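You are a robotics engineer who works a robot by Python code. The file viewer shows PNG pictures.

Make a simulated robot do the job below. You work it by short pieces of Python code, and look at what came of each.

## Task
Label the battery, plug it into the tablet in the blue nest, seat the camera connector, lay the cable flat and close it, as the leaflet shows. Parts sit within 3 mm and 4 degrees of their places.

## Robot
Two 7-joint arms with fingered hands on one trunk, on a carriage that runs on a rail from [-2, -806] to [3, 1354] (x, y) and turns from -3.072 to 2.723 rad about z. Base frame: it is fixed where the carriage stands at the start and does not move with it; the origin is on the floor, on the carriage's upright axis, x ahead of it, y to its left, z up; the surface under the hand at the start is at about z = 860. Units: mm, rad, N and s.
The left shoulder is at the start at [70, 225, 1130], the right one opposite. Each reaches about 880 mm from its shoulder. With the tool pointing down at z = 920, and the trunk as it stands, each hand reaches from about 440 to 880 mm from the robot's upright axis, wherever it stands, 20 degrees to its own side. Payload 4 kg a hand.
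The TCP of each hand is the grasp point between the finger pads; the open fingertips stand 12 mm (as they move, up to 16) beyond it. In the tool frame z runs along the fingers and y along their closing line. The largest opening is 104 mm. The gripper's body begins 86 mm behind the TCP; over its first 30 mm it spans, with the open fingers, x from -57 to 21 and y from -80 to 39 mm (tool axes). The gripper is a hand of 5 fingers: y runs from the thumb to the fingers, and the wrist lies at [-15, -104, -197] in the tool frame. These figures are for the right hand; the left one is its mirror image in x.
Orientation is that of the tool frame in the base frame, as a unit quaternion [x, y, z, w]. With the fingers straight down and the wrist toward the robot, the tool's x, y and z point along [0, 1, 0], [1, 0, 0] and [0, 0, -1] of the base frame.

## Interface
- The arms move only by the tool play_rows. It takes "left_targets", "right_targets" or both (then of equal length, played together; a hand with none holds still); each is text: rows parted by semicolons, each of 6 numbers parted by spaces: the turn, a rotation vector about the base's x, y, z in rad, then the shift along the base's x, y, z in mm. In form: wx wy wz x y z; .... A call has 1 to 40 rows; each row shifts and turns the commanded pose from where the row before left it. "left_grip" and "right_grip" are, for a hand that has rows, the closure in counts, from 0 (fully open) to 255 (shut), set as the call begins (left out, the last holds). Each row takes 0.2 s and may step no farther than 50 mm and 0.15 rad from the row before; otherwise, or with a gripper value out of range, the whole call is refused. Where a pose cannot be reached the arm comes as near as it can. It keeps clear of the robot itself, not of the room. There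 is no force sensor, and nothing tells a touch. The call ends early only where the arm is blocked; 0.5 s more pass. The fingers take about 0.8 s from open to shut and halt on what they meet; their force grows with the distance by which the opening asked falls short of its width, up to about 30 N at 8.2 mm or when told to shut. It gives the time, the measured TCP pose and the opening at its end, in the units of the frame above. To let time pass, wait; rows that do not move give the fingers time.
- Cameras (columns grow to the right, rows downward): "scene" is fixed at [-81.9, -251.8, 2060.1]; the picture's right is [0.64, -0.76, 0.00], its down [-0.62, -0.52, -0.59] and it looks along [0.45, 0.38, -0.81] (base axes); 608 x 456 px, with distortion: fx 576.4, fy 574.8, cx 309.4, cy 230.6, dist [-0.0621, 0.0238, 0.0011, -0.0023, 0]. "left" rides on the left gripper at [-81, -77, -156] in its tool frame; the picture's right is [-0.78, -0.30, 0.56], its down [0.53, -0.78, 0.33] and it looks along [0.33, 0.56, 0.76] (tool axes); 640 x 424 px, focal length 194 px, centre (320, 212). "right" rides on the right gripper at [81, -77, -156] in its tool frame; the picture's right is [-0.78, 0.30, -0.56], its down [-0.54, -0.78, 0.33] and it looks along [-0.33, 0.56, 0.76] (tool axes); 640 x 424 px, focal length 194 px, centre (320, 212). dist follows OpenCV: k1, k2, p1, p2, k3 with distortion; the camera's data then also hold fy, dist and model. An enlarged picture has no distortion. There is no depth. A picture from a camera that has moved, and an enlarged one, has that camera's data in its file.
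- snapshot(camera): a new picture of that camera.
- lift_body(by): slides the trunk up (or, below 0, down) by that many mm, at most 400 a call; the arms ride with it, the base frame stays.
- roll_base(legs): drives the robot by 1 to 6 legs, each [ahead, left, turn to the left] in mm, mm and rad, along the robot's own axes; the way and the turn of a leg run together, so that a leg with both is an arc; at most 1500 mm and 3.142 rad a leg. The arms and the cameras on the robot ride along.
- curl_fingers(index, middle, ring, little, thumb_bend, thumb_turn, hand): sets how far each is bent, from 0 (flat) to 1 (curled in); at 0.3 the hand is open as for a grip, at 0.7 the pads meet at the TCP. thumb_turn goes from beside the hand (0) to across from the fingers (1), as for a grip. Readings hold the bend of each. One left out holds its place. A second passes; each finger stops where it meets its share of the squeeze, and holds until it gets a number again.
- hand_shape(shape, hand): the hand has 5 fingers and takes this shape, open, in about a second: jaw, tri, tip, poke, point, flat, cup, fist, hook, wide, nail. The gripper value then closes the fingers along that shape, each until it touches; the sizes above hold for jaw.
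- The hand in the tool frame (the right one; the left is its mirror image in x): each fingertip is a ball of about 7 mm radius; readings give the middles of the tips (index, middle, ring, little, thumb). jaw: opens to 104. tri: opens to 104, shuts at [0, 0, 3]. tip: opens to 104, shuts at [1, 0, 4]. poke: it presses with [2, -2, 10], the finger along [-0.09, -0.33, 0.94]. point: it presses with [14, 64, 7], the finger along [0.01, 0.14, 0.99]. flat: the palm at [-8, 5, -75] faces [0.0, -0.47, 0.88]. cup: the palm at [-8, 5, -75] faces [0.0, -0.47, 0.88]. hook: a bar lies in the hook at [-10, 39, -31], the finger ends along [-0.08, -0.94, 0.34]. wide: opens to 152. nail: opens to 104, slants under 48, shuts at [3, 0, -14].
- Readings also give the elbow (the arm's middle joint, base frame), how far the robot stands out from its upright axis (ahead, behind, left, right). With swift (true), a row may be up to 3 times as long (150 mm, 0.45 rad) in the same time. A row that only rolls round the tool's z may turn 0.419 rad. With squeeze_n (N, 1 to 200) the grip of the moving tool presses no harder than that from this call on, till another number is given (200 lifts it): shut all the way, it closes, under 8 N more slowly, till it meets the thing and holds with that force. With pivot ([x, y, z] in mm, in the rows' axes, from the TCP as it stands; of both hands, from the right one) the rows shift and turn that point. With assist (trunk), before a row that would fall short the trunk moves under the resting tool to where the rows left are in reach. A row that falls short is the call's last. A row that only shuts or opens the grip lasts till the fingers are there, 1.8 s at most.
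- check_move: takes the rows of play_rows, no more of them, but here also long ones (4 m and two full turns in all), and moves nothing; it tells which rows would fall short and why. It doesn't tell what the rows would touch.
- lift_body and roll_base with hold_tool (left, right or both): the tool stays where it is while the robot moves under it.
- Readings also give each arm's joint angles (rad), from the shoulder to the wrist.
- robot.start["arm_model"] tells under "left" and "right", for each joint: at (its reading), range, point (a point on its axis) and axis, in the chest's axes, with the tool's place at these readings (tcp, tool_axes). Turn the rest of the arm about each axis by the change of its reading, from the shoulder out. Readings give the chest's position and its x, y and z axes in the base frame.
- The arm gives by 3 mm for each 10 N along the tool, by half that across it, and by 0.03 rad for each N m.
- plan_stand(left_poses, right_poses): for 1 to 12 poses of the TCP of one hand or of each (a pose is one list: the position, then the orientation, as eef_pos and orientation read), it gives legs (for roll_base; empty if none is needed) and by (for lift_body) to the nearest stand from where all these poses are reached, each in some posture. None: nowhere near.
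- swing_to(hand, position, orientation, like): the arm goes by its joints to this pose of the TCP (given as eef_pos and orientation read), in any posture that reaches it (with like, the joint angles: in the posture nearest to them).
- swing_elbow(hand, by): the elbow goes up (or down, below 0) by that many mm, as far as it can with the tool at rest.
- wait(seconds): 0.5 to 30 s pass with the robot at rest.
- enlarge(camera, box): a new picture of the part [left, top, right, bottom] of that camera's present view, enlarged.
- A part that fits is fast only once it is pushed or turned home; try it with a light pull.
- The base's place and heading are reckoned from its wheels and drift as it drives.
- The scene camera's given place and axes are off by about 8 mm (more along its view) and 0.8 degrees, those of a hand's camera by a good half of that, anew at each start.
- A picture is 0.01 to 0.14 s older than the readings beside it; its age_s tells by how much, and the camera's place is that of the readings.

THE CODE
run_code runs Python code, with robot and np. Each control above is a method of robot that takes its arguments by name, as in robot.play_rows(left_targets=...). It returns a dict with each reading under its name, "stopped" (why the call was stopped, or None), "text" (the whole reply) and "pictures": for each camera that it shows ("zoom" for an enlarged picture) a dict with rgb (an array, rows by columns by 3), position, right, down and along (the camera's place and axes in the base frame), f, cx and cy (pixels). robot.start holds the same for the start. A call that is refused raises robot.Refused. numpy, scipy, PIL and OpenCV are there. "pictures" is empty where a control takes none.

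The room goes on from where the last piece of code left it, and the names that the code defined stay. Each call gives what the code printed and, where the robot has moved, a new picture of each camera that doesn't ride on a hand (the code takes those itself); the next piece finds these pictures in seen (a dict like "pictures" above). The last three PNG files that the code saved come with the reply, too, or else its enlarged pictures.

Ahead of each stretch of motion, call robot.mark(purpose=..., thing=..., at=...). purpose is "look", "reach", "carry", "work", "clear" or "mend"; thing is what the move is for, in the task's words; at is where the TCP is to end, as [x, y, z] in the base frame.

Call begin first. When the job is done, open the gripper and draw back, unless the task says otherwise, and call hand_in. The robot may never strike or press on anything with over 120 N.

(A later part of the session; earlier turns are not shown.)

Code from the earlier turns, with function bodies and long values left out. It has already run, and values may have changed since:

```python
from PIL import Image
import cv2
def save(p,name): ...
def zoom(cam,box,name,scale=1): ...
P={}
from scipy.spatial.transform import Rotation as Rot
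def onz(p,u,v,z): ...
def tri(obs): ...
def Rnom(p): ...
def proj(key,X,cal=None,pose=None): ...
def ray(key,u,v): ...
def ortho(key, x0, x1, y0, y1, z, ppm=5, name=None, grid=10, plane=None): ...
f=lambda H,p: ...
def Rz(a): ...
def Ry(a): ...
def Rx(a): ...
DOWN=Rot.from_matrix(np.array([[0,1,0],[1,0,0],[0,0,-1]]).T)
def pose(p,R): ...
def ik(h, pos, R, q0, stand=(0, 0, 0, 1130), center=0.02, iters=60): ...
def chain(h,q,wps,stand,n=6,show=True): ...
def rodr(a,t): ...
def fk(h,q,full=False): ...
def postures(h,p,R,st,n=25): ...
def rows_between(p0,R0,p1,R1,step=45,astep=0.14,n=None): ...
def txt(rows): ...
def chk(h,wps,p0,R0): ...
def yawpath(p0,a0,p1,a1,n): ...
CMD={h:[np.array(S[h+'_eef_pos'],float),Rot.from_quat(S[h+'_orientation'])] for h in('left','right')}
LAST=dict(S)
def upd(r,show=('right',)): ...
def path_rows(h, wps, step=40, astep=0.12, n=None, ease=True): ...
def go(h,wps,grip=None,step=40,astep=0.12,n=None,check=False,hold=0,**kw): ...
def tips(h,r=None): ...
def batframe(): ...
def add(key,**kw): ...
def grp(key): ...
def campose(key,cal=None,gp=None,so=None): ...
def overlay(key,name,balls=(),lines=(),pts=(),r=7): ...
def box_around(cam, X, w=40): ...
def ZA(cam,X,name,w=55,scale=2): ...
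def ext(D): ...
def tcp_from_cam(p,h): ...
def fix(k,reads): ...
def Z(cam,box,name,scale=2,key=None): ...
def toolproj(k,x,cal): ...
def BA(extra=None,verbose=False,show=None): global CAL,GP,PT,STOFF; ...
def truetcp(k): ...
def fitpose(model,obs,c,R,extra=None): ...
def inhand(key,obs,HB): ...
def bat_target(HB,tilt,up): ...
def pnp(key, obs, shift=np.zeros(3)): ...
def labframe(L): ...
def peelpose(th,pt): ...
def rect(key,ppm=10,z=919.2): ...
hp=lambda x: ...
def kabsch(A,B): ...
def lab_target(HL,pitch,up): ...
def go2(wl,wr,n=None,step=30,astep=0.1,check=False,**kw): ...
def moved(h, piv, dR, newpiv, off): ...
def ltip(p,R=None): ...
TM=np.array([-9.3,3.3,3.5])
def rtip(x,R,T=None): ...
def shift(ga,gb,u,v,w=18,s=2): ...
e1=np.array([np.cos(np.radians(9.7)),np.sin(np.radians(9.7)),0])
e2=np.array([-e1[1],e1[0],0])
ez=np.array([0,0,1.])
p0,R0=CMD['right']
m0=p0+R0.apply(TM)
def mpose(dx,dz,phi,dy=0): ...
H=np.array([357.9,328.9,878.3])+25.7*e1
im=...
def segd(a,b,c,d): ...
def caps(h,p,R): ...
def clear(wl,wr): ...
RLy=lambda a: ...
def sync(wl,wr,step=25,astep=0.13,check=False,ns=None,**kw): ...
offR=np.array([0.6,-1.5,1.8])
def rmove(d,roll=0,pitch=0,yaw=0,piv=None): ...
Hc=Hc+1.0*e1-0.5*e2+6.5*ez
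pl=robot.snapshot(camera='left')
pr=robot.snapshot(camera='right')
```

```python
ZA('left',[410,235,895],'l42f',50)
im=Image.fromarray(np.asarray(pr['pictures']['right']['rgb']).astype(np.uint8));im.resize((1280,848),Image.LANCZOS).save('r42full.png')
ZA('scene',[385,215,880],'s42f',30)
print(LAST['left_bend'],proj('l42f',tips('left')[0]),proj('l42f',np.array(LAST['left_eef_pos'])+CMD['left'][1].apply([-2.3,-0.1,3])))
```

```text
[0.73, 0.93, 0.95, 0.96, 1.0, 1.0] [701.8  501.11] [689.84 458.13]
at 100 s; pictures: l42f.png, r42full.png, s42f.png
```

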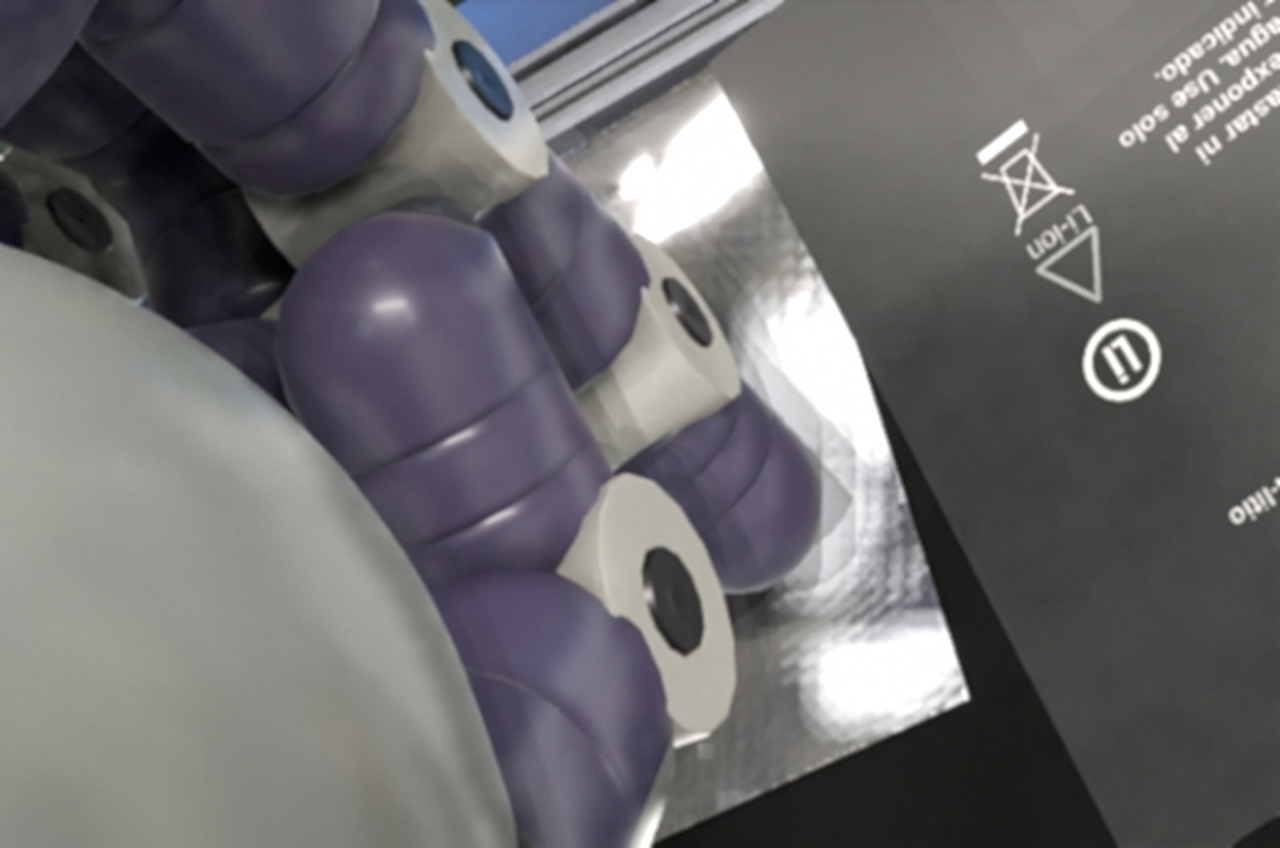

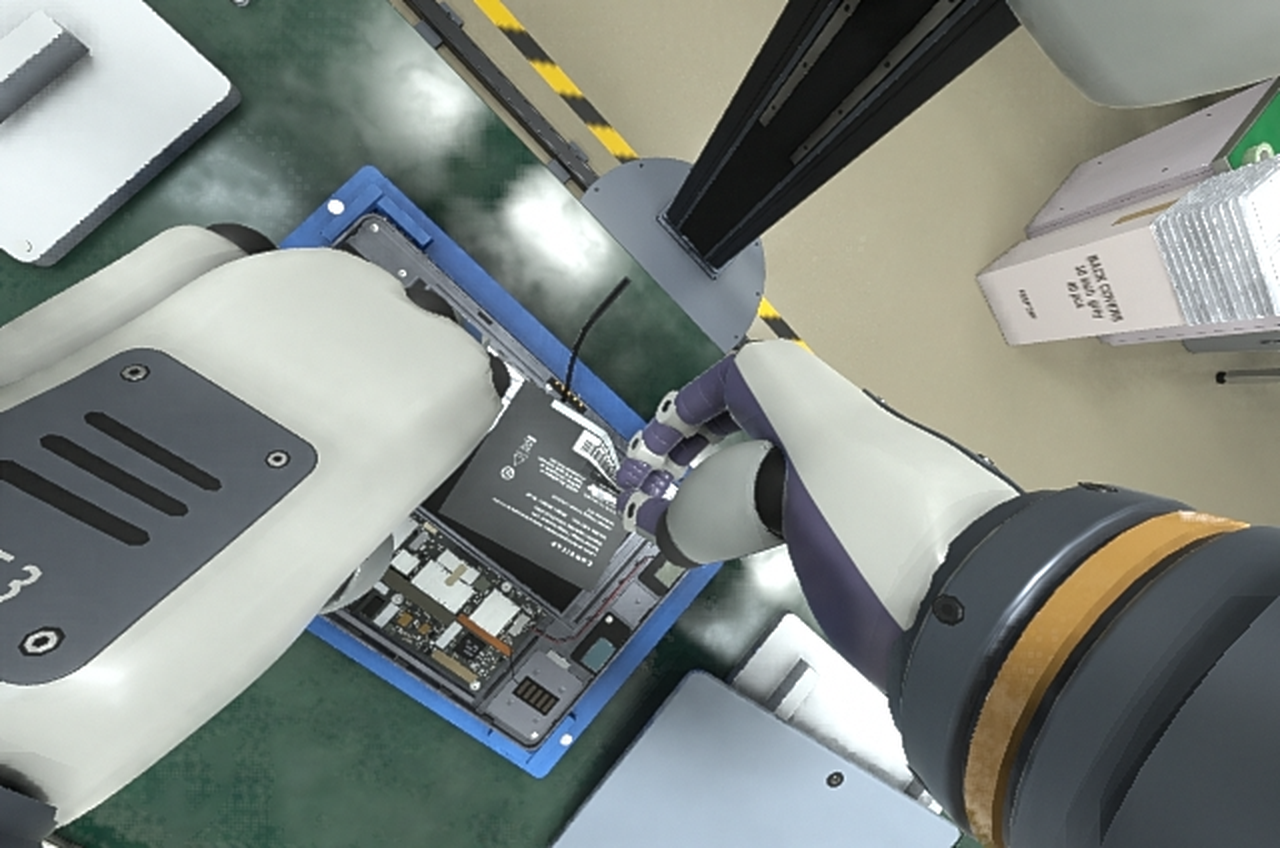

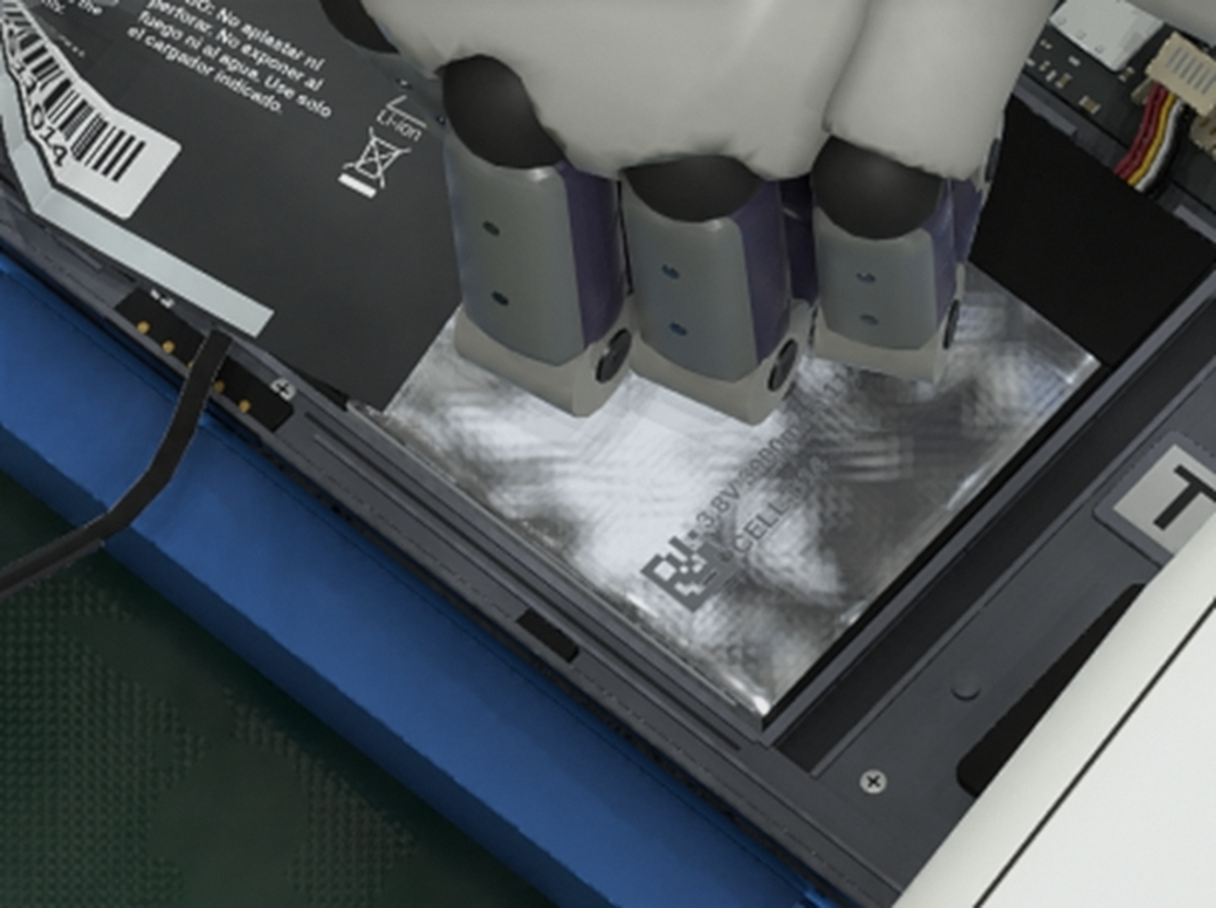

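```python
def RLl(yaw,lean=20): return Rz(yaw)*DOWN*Rx(-lean)
for yaw in (-175,-165,-155):
    Rf=RLl(yaw)
    print(yaw,Rf.apply([0.09,-0.33,0.94]).round(2),clear(ltip([381,236,880],Rf),CMD['right']),clear(ltip([381,236,880],Rf),rmove(45*ez-10*e2,roll=10,pitch=-10,piv=Hc)))
    go('left',[ltip([408,232,893],RLl(-175,3)),ltip([384,236,893],RLl(yaw,18)),ltip([381,236,874],Rf)],step=15,check=True)
```

```text
-175 [-0.   -0.09 -1.  ] [(44, 'palmA', 'th2'), (48, 'idx', 'idx'), (49, 'idx2', 'idx')] [(26, 'palmA', 'th2'), (31, 'idx2', 'th2'), (33, 'idx2', 'idx')]
6 rows: every row is in reach
left fingertips at the last pose, as now bent (base frame): [[386.0, 239.0, 875.0], [403.0, 228.0, 920.0], [410.0, 213.0, 927.0], [415.0, 201.0, 932.0], [399.0, 243.0, 915.0]]
-165 [ 0.01 -0.09 -1.  ] [(42, 'palmA', 'th2'), (48, 'idx2', 'th2'), (49, 'idx', 'idx')] [(23, 'palmA', 'th2'), (30, 'idx2', 'th2'), (30, 'palmA', 'th')]
6 rows: every row is in reach
left fingertips at the last pose, as now bent (base frame): [[386.0, 240.0, 875.0], [404.0, 232.0, 920.0], [414.0, 218.0, 927.0], [421.0, 208.0, 932.0], [397.0, 246.0, 915.0]]
-155 [ 0.03 -0.09 -1.  ] [(37, 'palmA', 'th2'), (40, 'th2', 'th2'), (41, 'th2', 'th')] [(18, 'palmA', 'th2'), (26, 'palmA', 'th'), (29, 'idx2', 'th2')]
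7 rows: every row is in reach
left fingertips at the last pose, as now bent (base frame): [[385.0, 241.0, 875.0], [404.0, 236.0, 921.0], [416.0, 224.0, 927.0], [425.0, 215.0, 932.0], [395.0, 249.0, 915.0]]
at 100 s; pictures: scene
```

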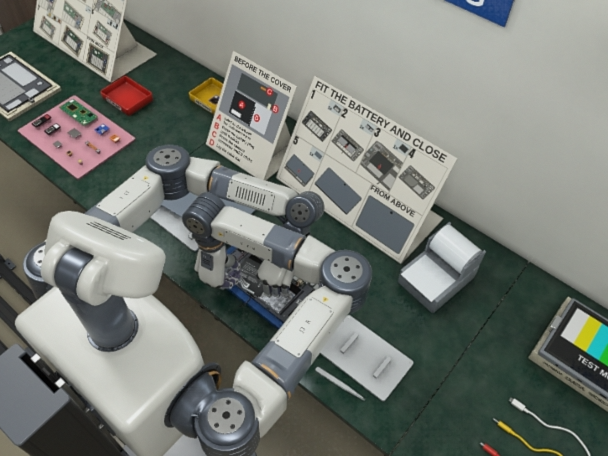

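```python
robot.mark(purpose='mend',thing='label',at=[384,236,880])
Rf=RLl(-173)
wdown=rmove(-5*ez,piv=Hc);Hc=Hc-5*ez
r=sync([None,ltip([406,232,893],RLl(-175,4)),ltip([384,236,892],RLl(-173,18)),ltip([381,236,885.5],Rf),ltip([381,236,876],Rf)],[wdown,None,None,None,None],step=15,ns=[2,0,0,0,3])
print(tips('left')[0])
ZA('left',[385,290,885],'l43',70);ZA('scene',[395,280,885],'s43',45)
```

```text
left t 101.9 pos [382.9 236.4 889. ] err [0.57 0.69 9.39] rerr deg [-0.01  0.31  0.08] gap 0.0 
  q [ 1.33  0.22 -1.5   1.36  2.31 -1.82 -1.77] bend [0.71, 0.93, 0.95, 0.96, 1.0, 1.0] 
  tips [[-2.4, 0.8, 2.3], [8.8, -3.7, -47.2], [25.7, -7.6, -54.6], [36.5, -8.2, -60.8], [-5.0, -3.2, -41.1]]
right t 101.9 pos [376.1 317.5 896.2] err [0.46 0.18 2.22] rerr deg [ 0.07 -0.07 -0.03] gap 0.1 
  q [ 1.53 -0.02 -1.58  1.8  -1.52  1.7   1.68] bend [0.72, 0.7, 1.0, 1.0, 0.68, 1.0] 
  tips [[4.6, 4.1, 1.9], [-8.5, 5.4, 4.0], [-24.9, -3.8, -65.6], [-36.7, -5.8, -70.4], [-1.5, -7.7, 1.6]]
[381.07 238.59 887.12]
at 102 s; pictures: scene, l43.png, s43.png
```

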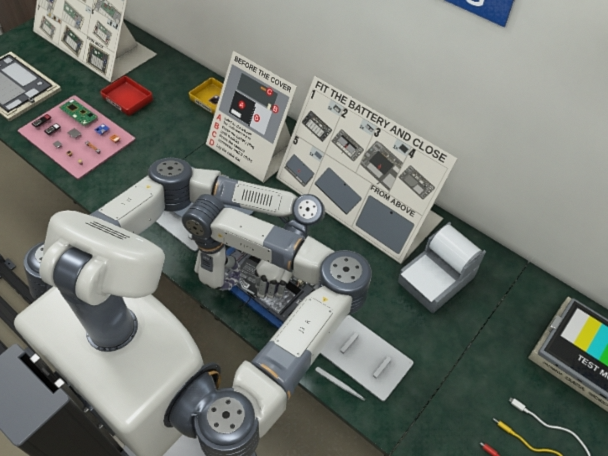

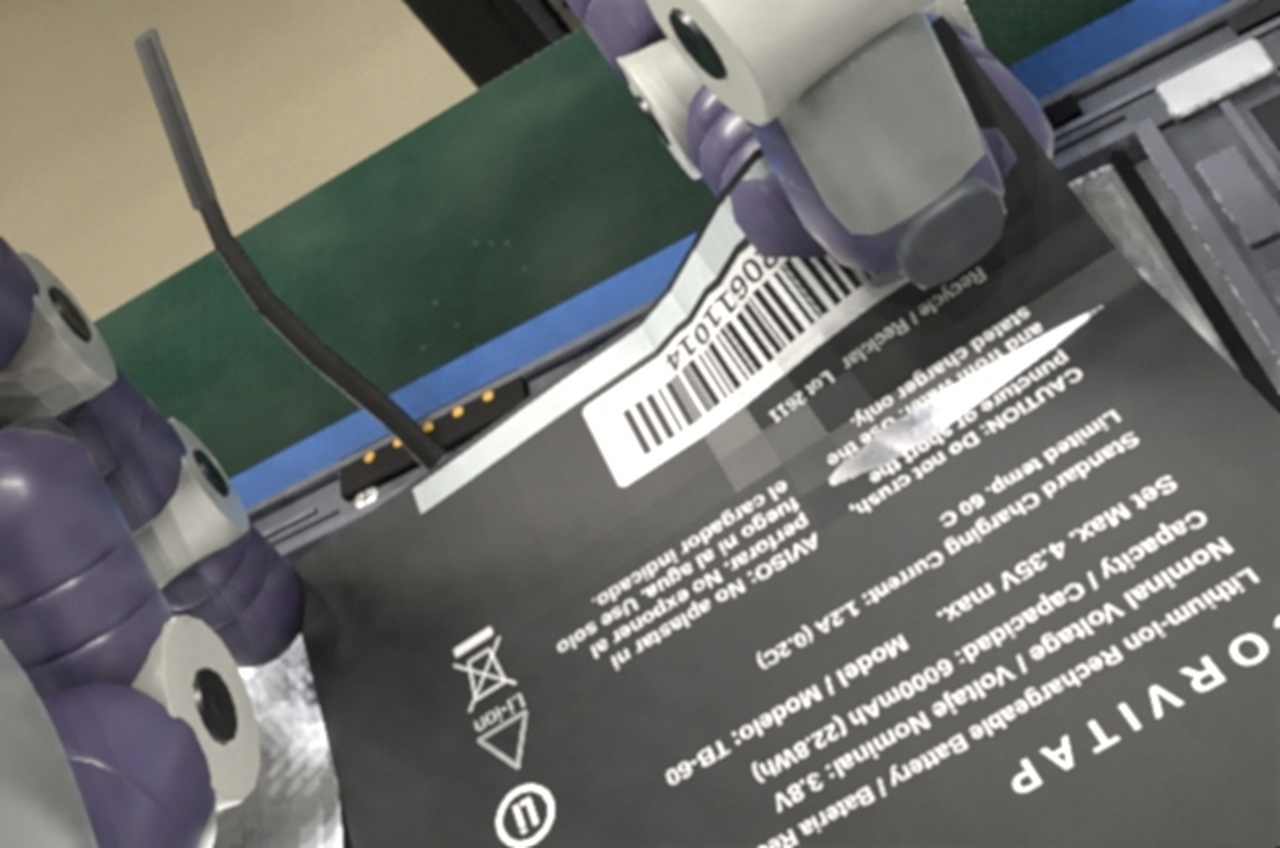

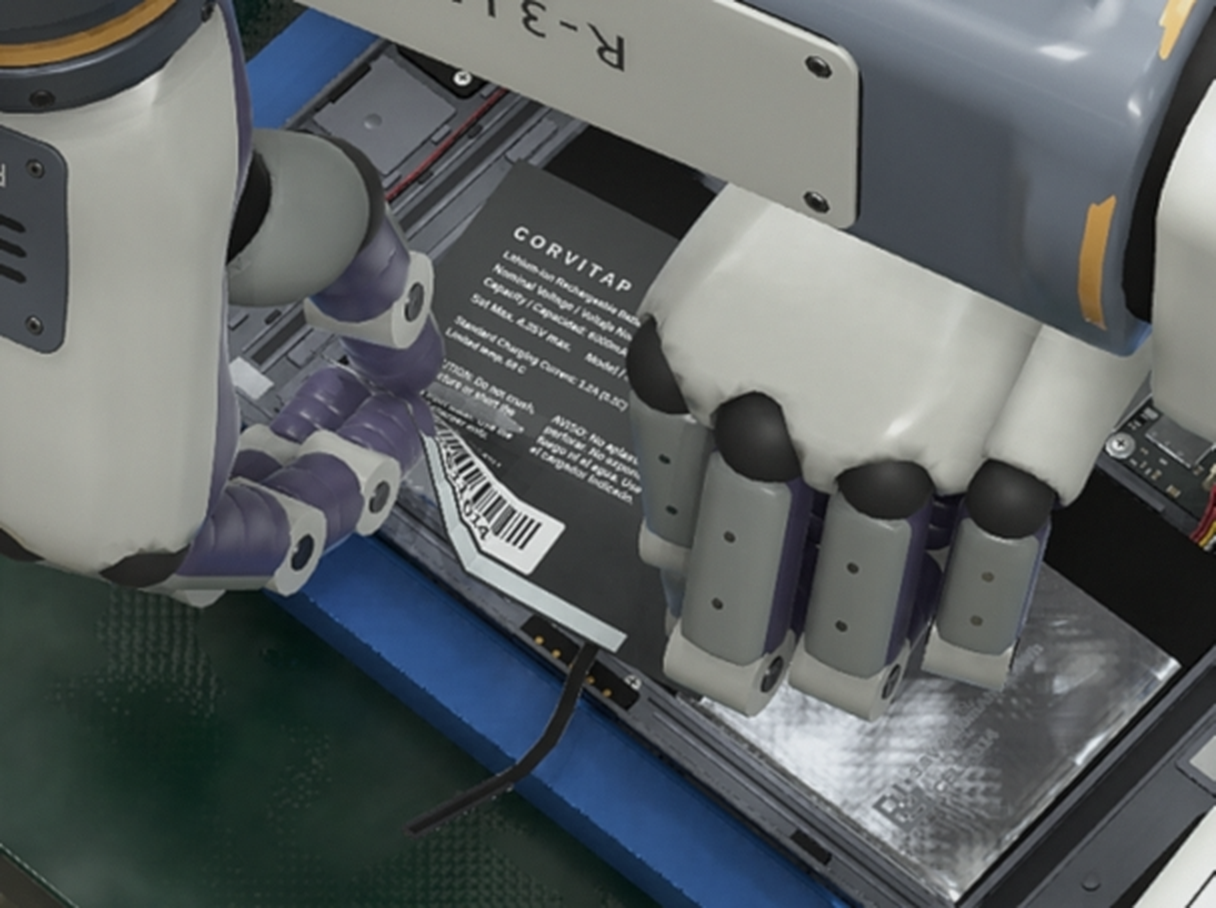

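```python
robot.mark(purpose='mend',thing='label',at=[378,317,904])
d=1.5*e1+7.5*ez
r=go('right',[rmove(d,roll=2,pitch=4,piv=Hc)],n=4);Hc=Hc+d
print(LAST['left_eef_pos'],LAST['left_fingertips'][0])
ZA('right',[400,295,885],'r44',60);ZA('left',[385,290,885],'l44',70);ZA('scene',[395,280,885],'s44',45)
```

```text
right t 103.0 pos [379.  315.2 901.1] err [ 0.66 -2.   -0.97] rerr deg [-0.03 -0.1  -0.1 ] gap 0.1 
  q [ 1.52  0.01 -1.54  1.76 -1.47  1.71  1.62] bend [0.71, 0.7, 1.0, 1.0, 0.68, 1.0] 
  tips [[5.2, 5.1, 2.2], [-9.4, 6.2, 5.2], [-24.9, -3.8, -65.6], [-36.7, -5.8, -70.4], [0.8, -6.9, 1.7]]
[384.4, 237.1, 886.9] [-1.5, 0.2, 3.1]
at 103 s; pictures: scene, r44.png, l44.png, s44.png
```

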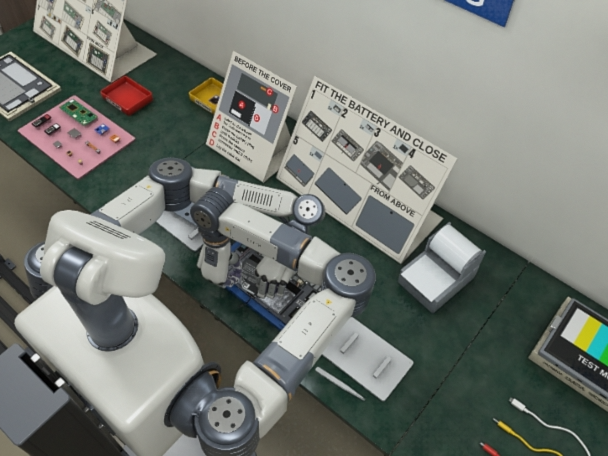

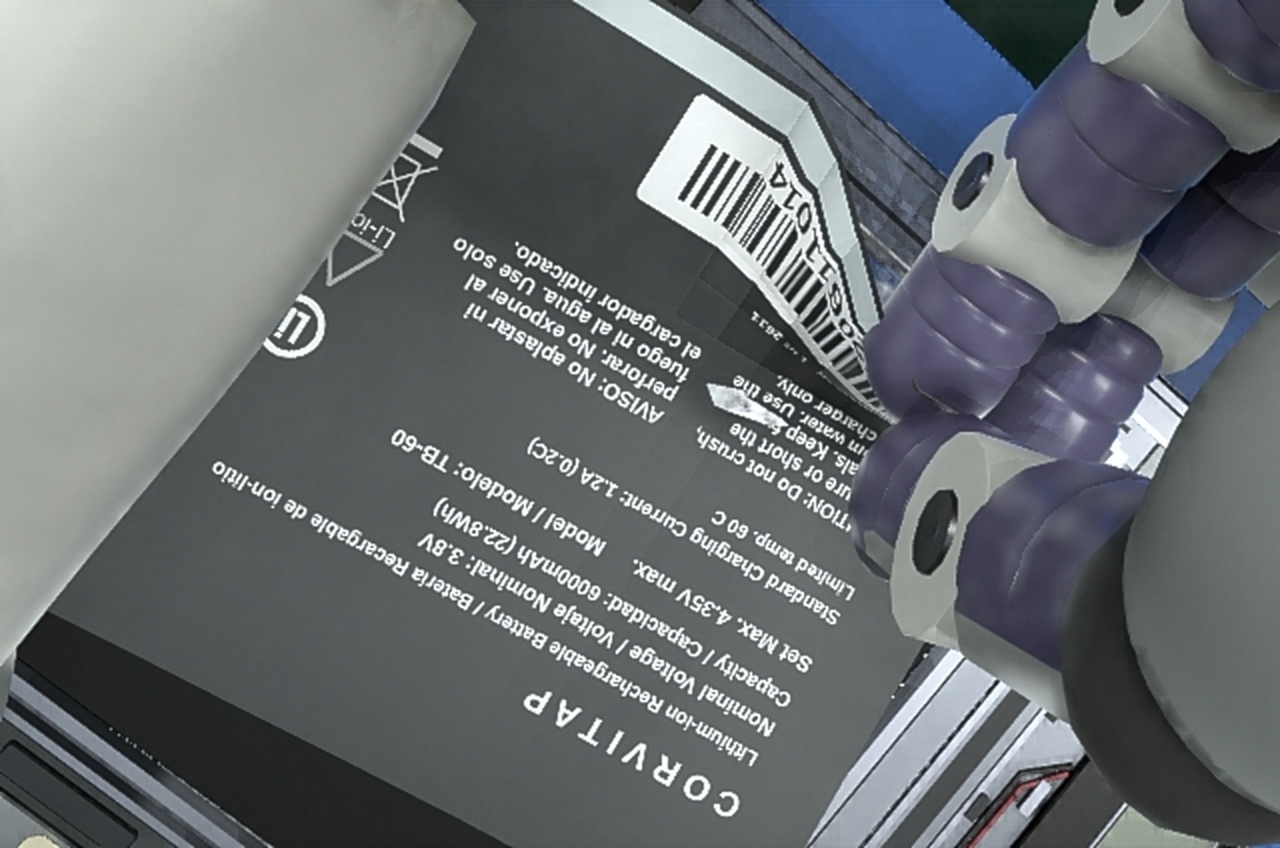

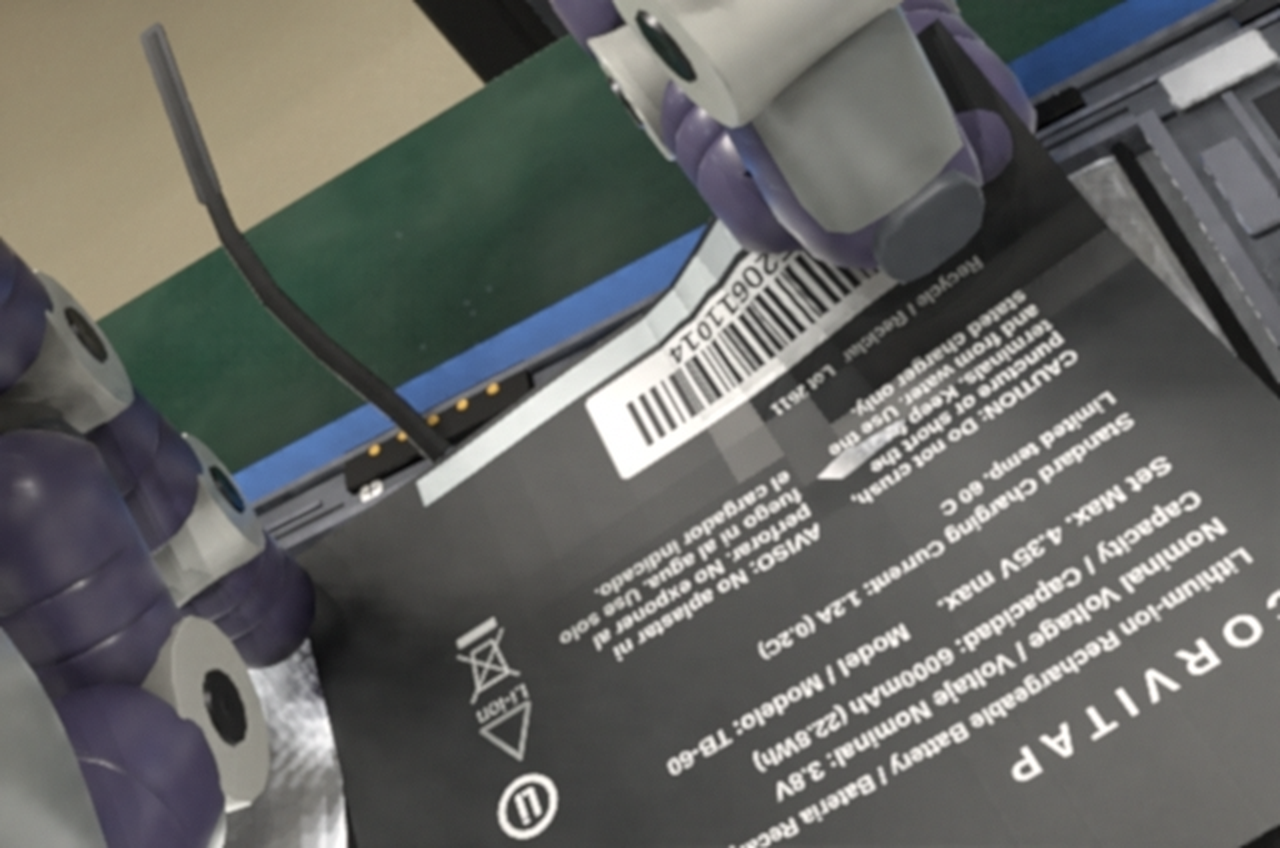

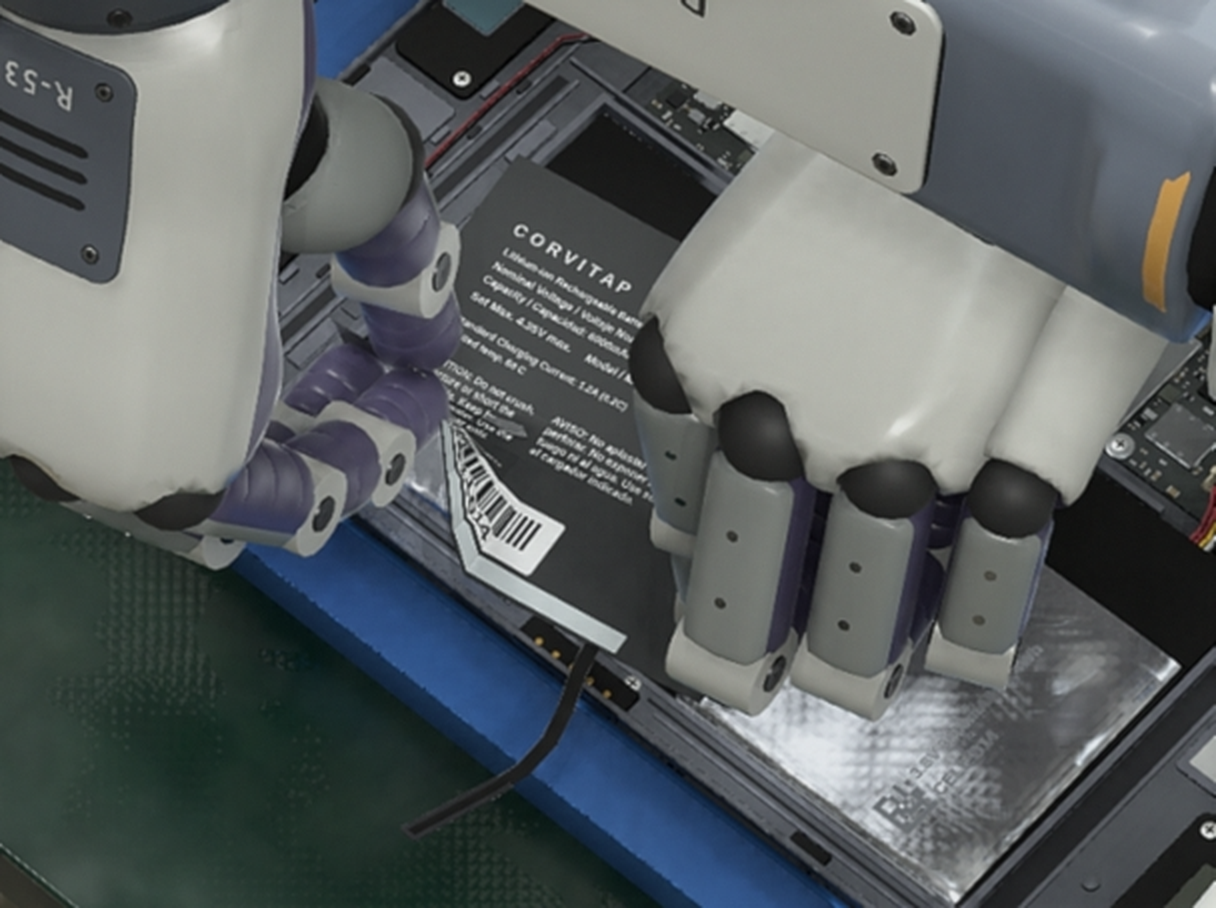

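```python
ga=cv2.cvtColor(np.asarray(P['s43']['rgb']).astype(np.float32),cv2.COLOR_RGB2GRAY);gb=cv2.cvtColor(np.asarray(P['s44']['rgb']).astype(np.float32),cv2.COLOR_RGB2GRAY)
for n,(u,v) in dict(C=(530,240),TAP=(605,275),Lith=(515,270),Set=(490,305),Lim=(500,350),cap=(580,330),AV=(590,450),bc=(520,530),cell=(920,800),FLc=(520,165),pins=(555,650),scr=(462,78)).items():
    d,m=shift(ga,gb,u,v,w=9);print(n,d,m)
print('up 1mm in px',proj('s44',[410,325,879.3])-proj('s44',[410,325,878.3]))
ZA('left',[385,322,892],'l44z',20);ZA('left',[420,335,880],'l44y',25);ZA('scene',[385,322,892],'s44z',15)
```

```text
C [-0.5 -2. ] 0.96
TAP [0.  0.5] 0.98
Lith [-0.5 -2. ] 0.97
Set [-0.5 -2. ] 0.98
Lim [-0.5 -0.5] 0.96
cap [0. 1.] 0.97
AV [0. 1.] 0.96
bc [0. 1.] 0.99
cell [0. 1.] 0.91
FLc [0. 0.] 0.85
pins [-0.5  1. ] 0.99
scr [-1.  1.] 0.6
up 1mm in px [-0.39 -3.02]
at 103 s; pictures: l44z.png, l44y.png, s44z.png
```

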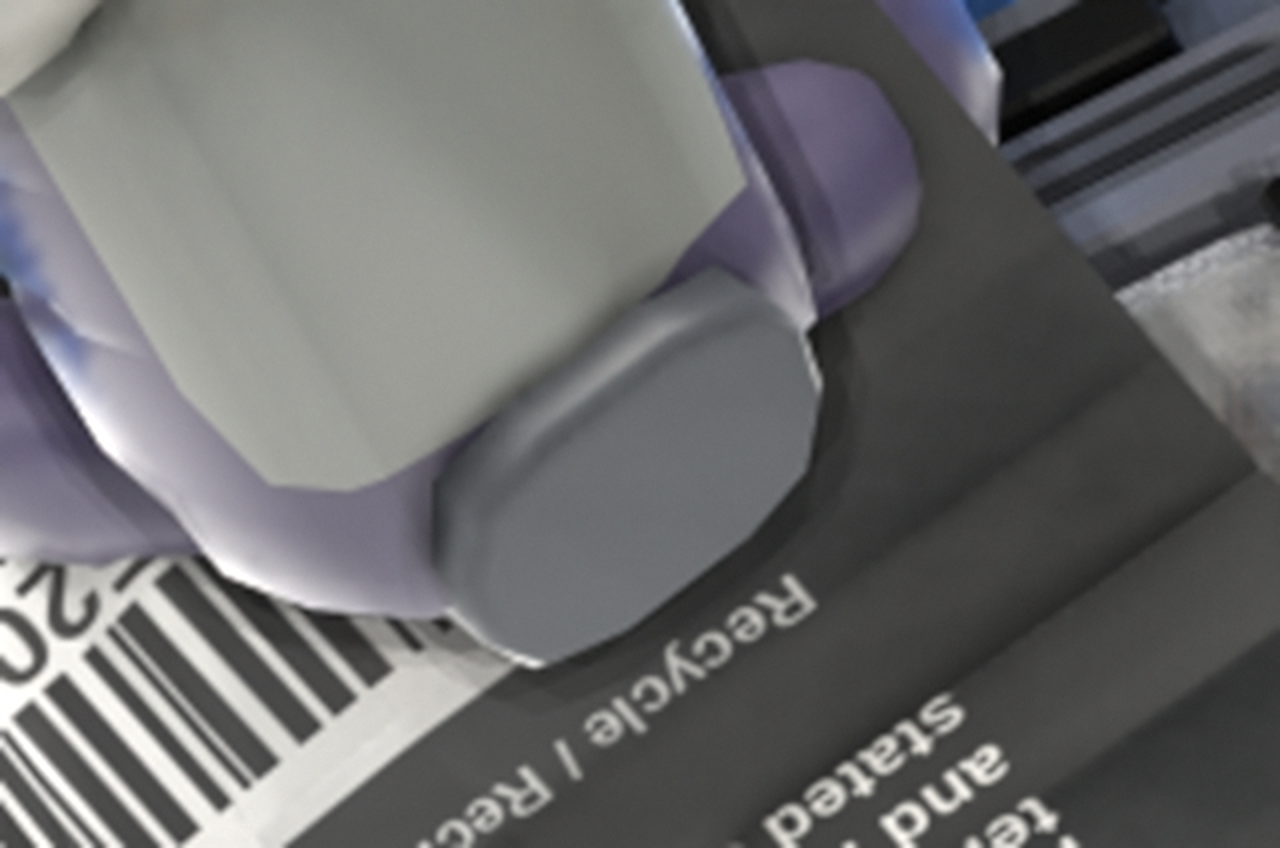

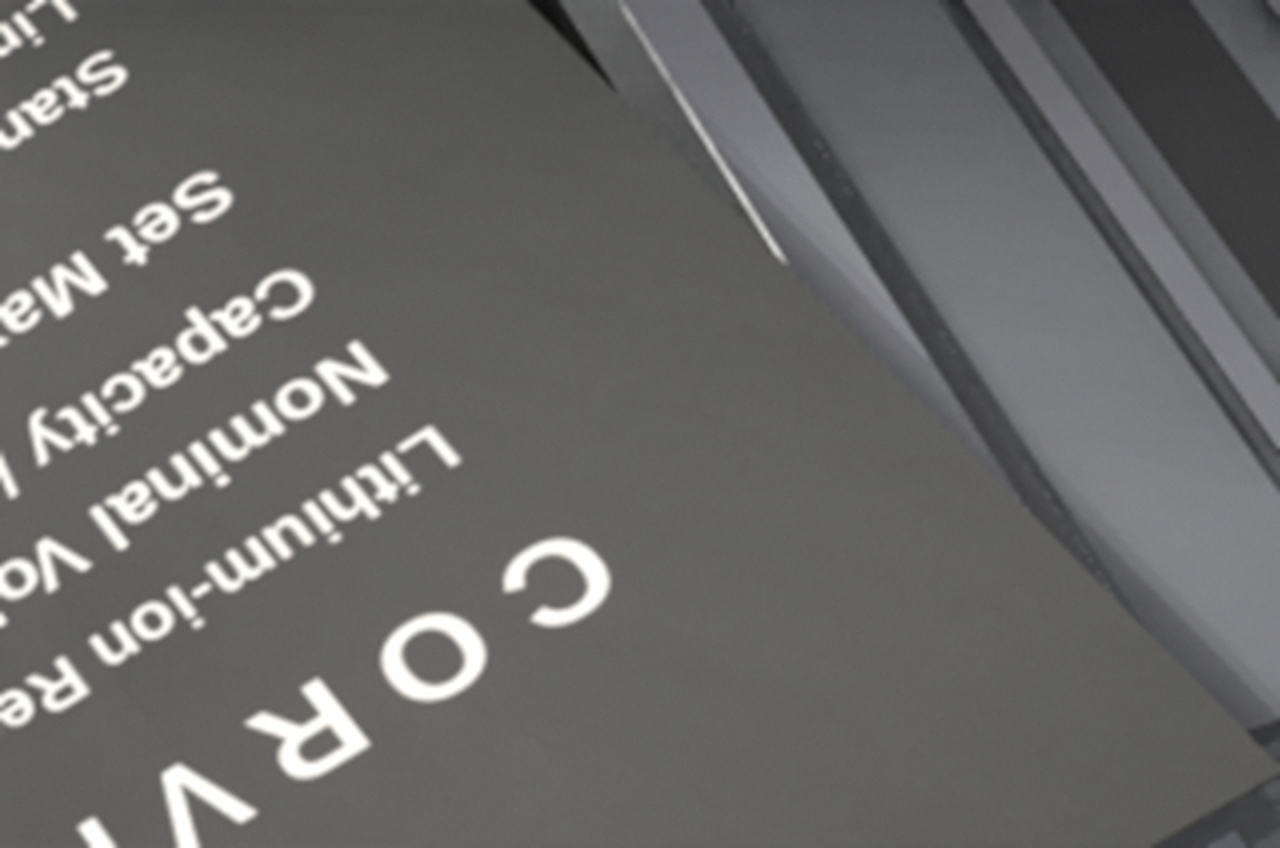

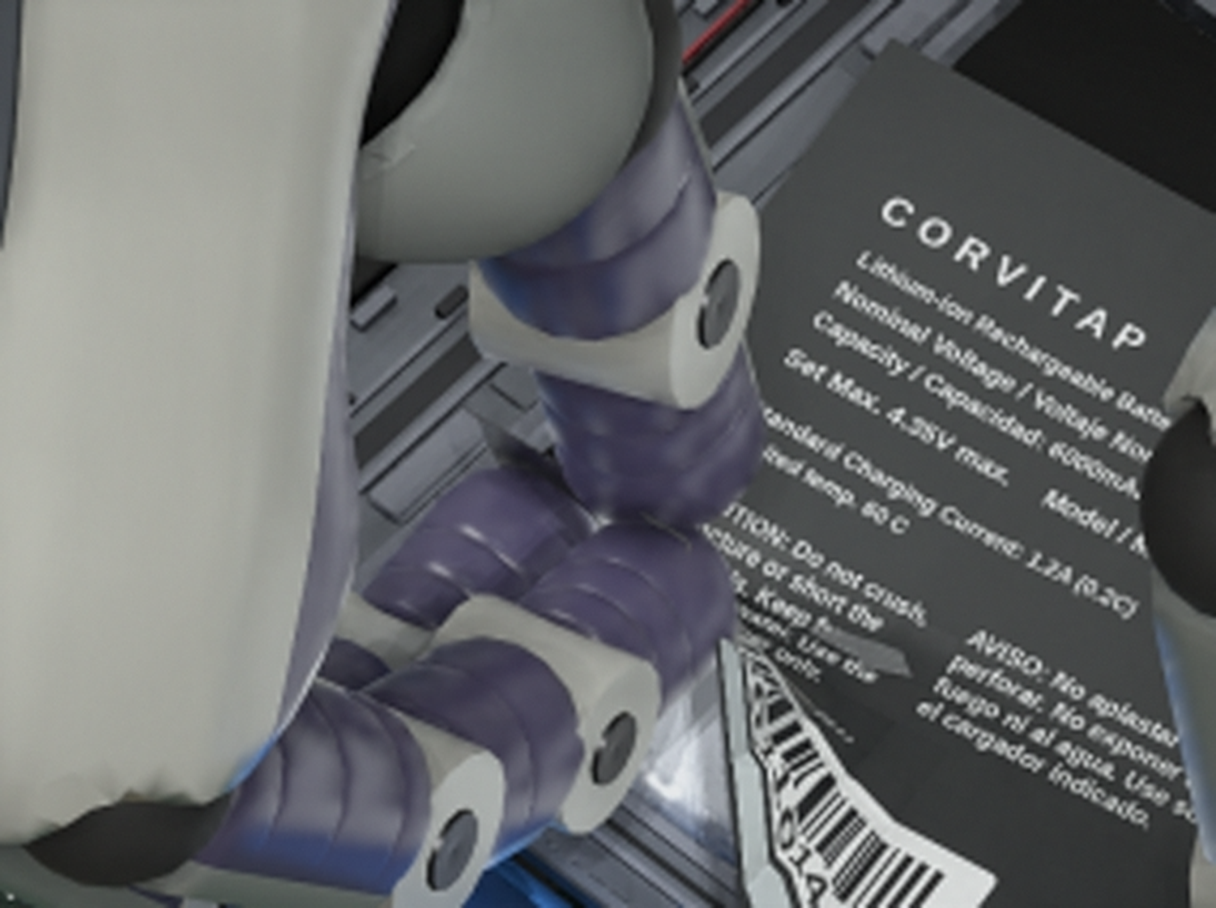

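```python
robot.mark(purpose='mend',thing='label',at=[379,318,893])
d=-0.5*e1-6*ez
r=go('right',[rmove(d,piv=Hc)],n=2,squeeze_n=25)
r=upd(robot.curl_fingers(thumb_bend=0.62,hand='right'))
def mpose2(dx,dz,phi,dy=0,roll=0,yaw=0):
    R=Rot.from_rotvec(np.radians(roll)*e1)*Rot.from_rotvec(-np.radians(phi)*e2)*Rz(yaw)*R0
    return (m0+(dx+32.4)*e1+(dz-2.5)*ez+dy*e2-R.apply(TM),R)
w=mpose2(-11.2,9.0,-28,-2,roll=3,yaw=5)
print(w[1].apply(np.array([5.2,4.3,1.8])-TM)@np.array([e1,e2,ez]).T, clear(CMD['left'],w))
r=sync([ltip([381,236,874],Rf)],[w],ns=[3])
print(tips('right')[[0,1,4]])
ZA('right',[380,315,892],'r45',35);ZA('left',[380,320,892],'l45',28);ZA('scene',[380,320,890],'s45',20)
```

```text
right t 104.7 pos [377.2 316.6 898. ] err [-0.65 -0.51  1.93] rerr deg [-0.26 -0.2  -0.16] gap 0.1 
  q [ 1.51  0.01 -1.55  1.76 -1.48  1.7   1.62] bend [0.73, 0.71, 1.0, 1.0, 0.67, 1.0] 
  tips [[3.9, -0.7, -0.1], [-8.9, 4.4, 4.2], [-24.9, -3.8, -65.6], [-36.7, -5.8, -70.4], [-0.9, -10.6, 1.8]]
right t 106.2 pos [377.5 316.6 897.5] err [-0.35 -0.51  1.43] rerr deg [-0.17 -0.28 -0.13] gap 1.8 
  q [ 1.51  0.01 -1.55  1.76 -1.48  1.7   1.62] bend [0.73, 0.71, 1.0, 1.0, 0.62, 1.0] 
  tips [[5.0, -1.6, 0.2], [-8.9, 4.4, 4.2], [-24.9, -3.8, -65.6], [-36.7, -5.8, -70.4], [-1.8, -17.0, 2.2]]
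[  0.04 -14.25   3.31] [(45, 'idx2', 'idx2'), (46, 'idx2', 'idx'), (47, 'idx', 'idx2')]
left t 107.3 pos [382.4 236.5 887. ] err [0.07 0.79 9.39] rerr deg [ 0.05  0.41 -0.01] gap 0.0 
  q [ 1.33  0.22 -1.5   1.35  2.31 -1.83 -1.77] bend [0.71, 0.93, 0.95, 0.96, 1.0, 1.0] 
  tips [[-1.6, 0.7, 2.5], [8.8, -3.7, -47.2], [25.7, -7.6, -54.6], [36.5, -8.2, -60.8], [-5.0, -3.2, -41.1]]
right t 107.3 pos [379.2 318.2 891.9] err [ 0.42 -1.5   0.91] rerr deg [0.03 0.1  0.1 ] gap 2.0 
  q [ 1.55 -0.04 -1.6   1.64 -1.34  1.73  1.44] bend [0.73, 0.71, 1.0, 1.0, 0.62, 1.0] 
  tips [[5.0, -1.6, 0.2], [-8.9, 4.4, 4.2], [-24.9, -3.8, -65.6], [-36.7, -5.8, -70.4], [-0.7, -16.5, 3.1]]
[[382.07 313.93 892.99]
 [374.44 325.18 885.2 ]
 [394.77 323.87 894.71]]
at 107 s; pictures: scene, r45.png, l45.png, s45.png
```

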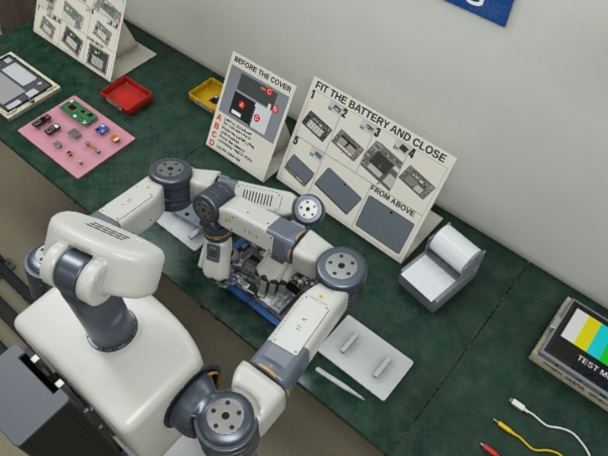

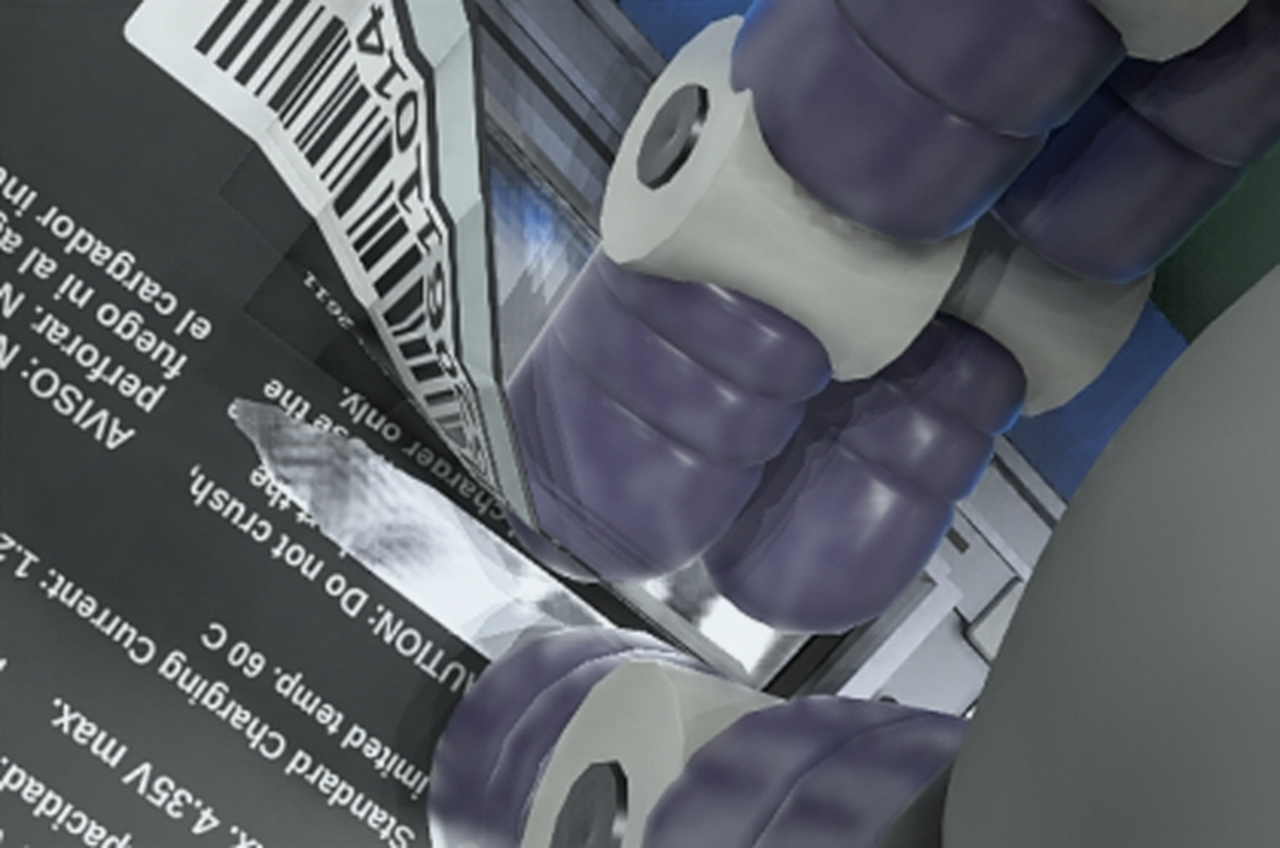

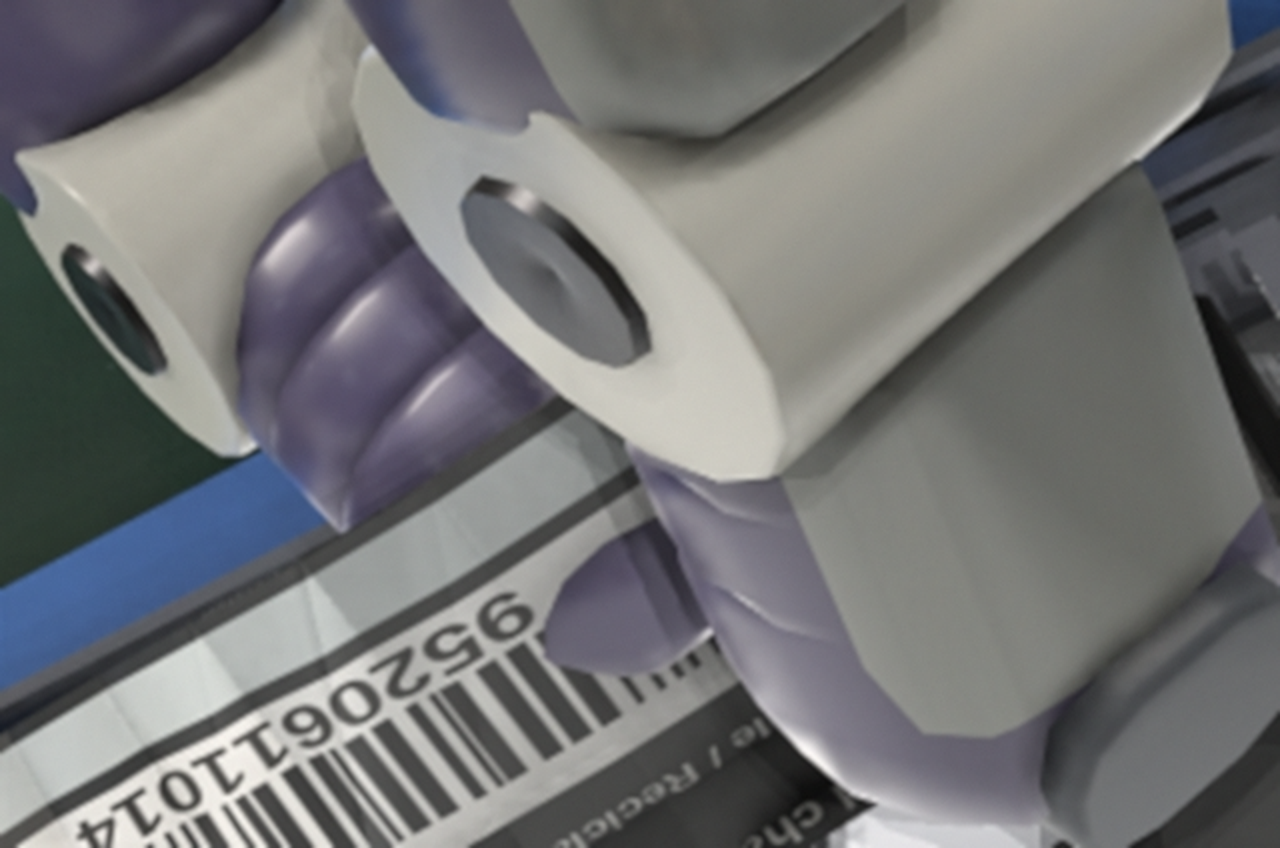

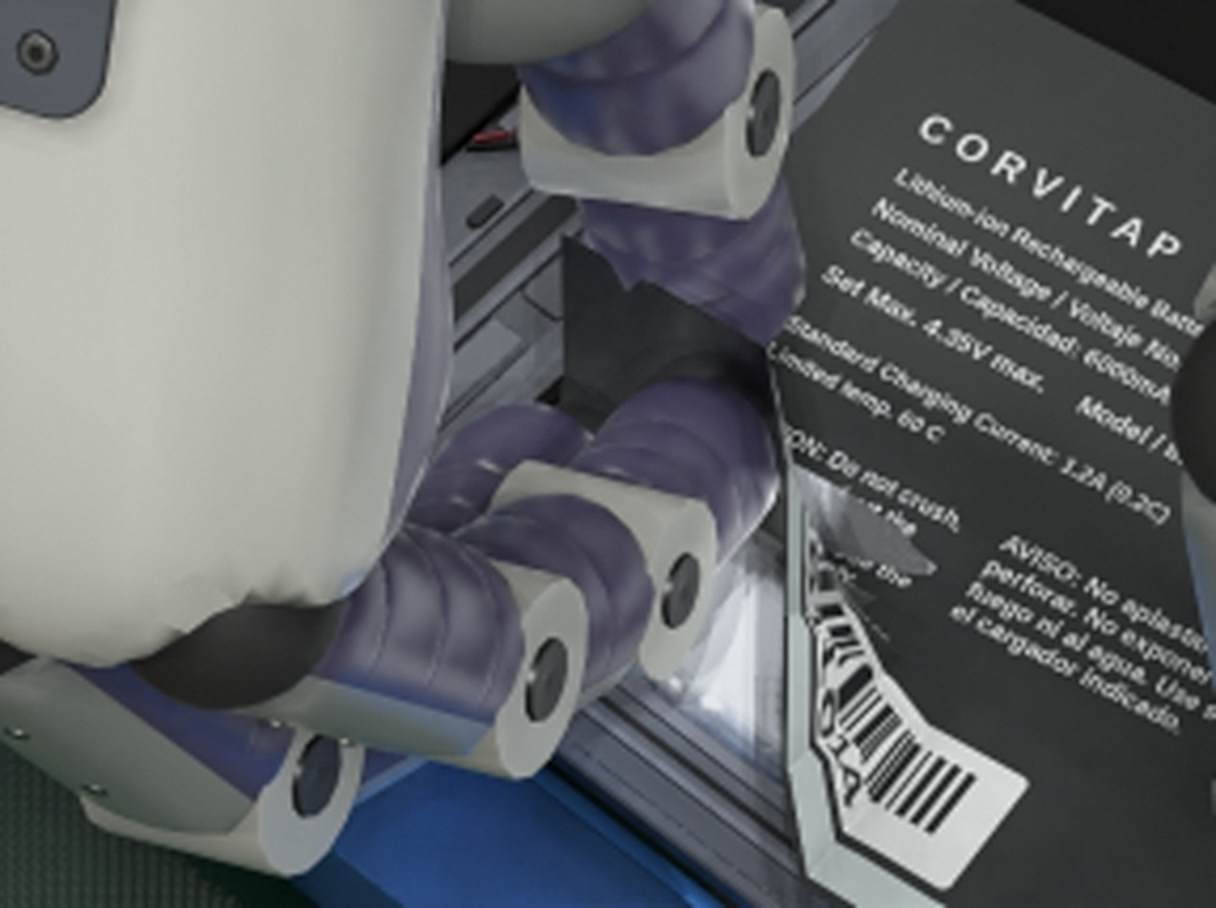

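```python
r=upd(robot.curl_fingers(index=0.712,middle=0.72,thumb_bend=0.78,hand='right'))
print(tips('right')[[0,1,4]])
ZA('right',[380,315,892],'r46',35);ZA('left',[380,320,892],'l46',28);ZA('scene',[380,320,890],'s46',20)
```

```text
right t 108.7 pos [377.4 321.4 893.3] err [-1.38  1.7   2.31] rerr deg [0.   0.11 0.25] gap 0.0 
  q [ 1.55 -0.04 -1.6   1.64 -1.33  1.73  1.44] bend [0.68, 0.71, 1.0, 1.0, 0.72, 1.0] 
  tips [[6.1, 8.5, 5.0], [-10.7, 5.6, 2.0], [-24.9, -3.8, -65.6], [-36.7, -5.8, -70.4], [4.2, -1.0, 0.3]]
[[373.47 312.81 886.57]
 [370.23 329.76 887.96]
 [379.56 317.71 893.97]]
at 109 s; pictures: scene, r46.png, l46.png, s46.png
```

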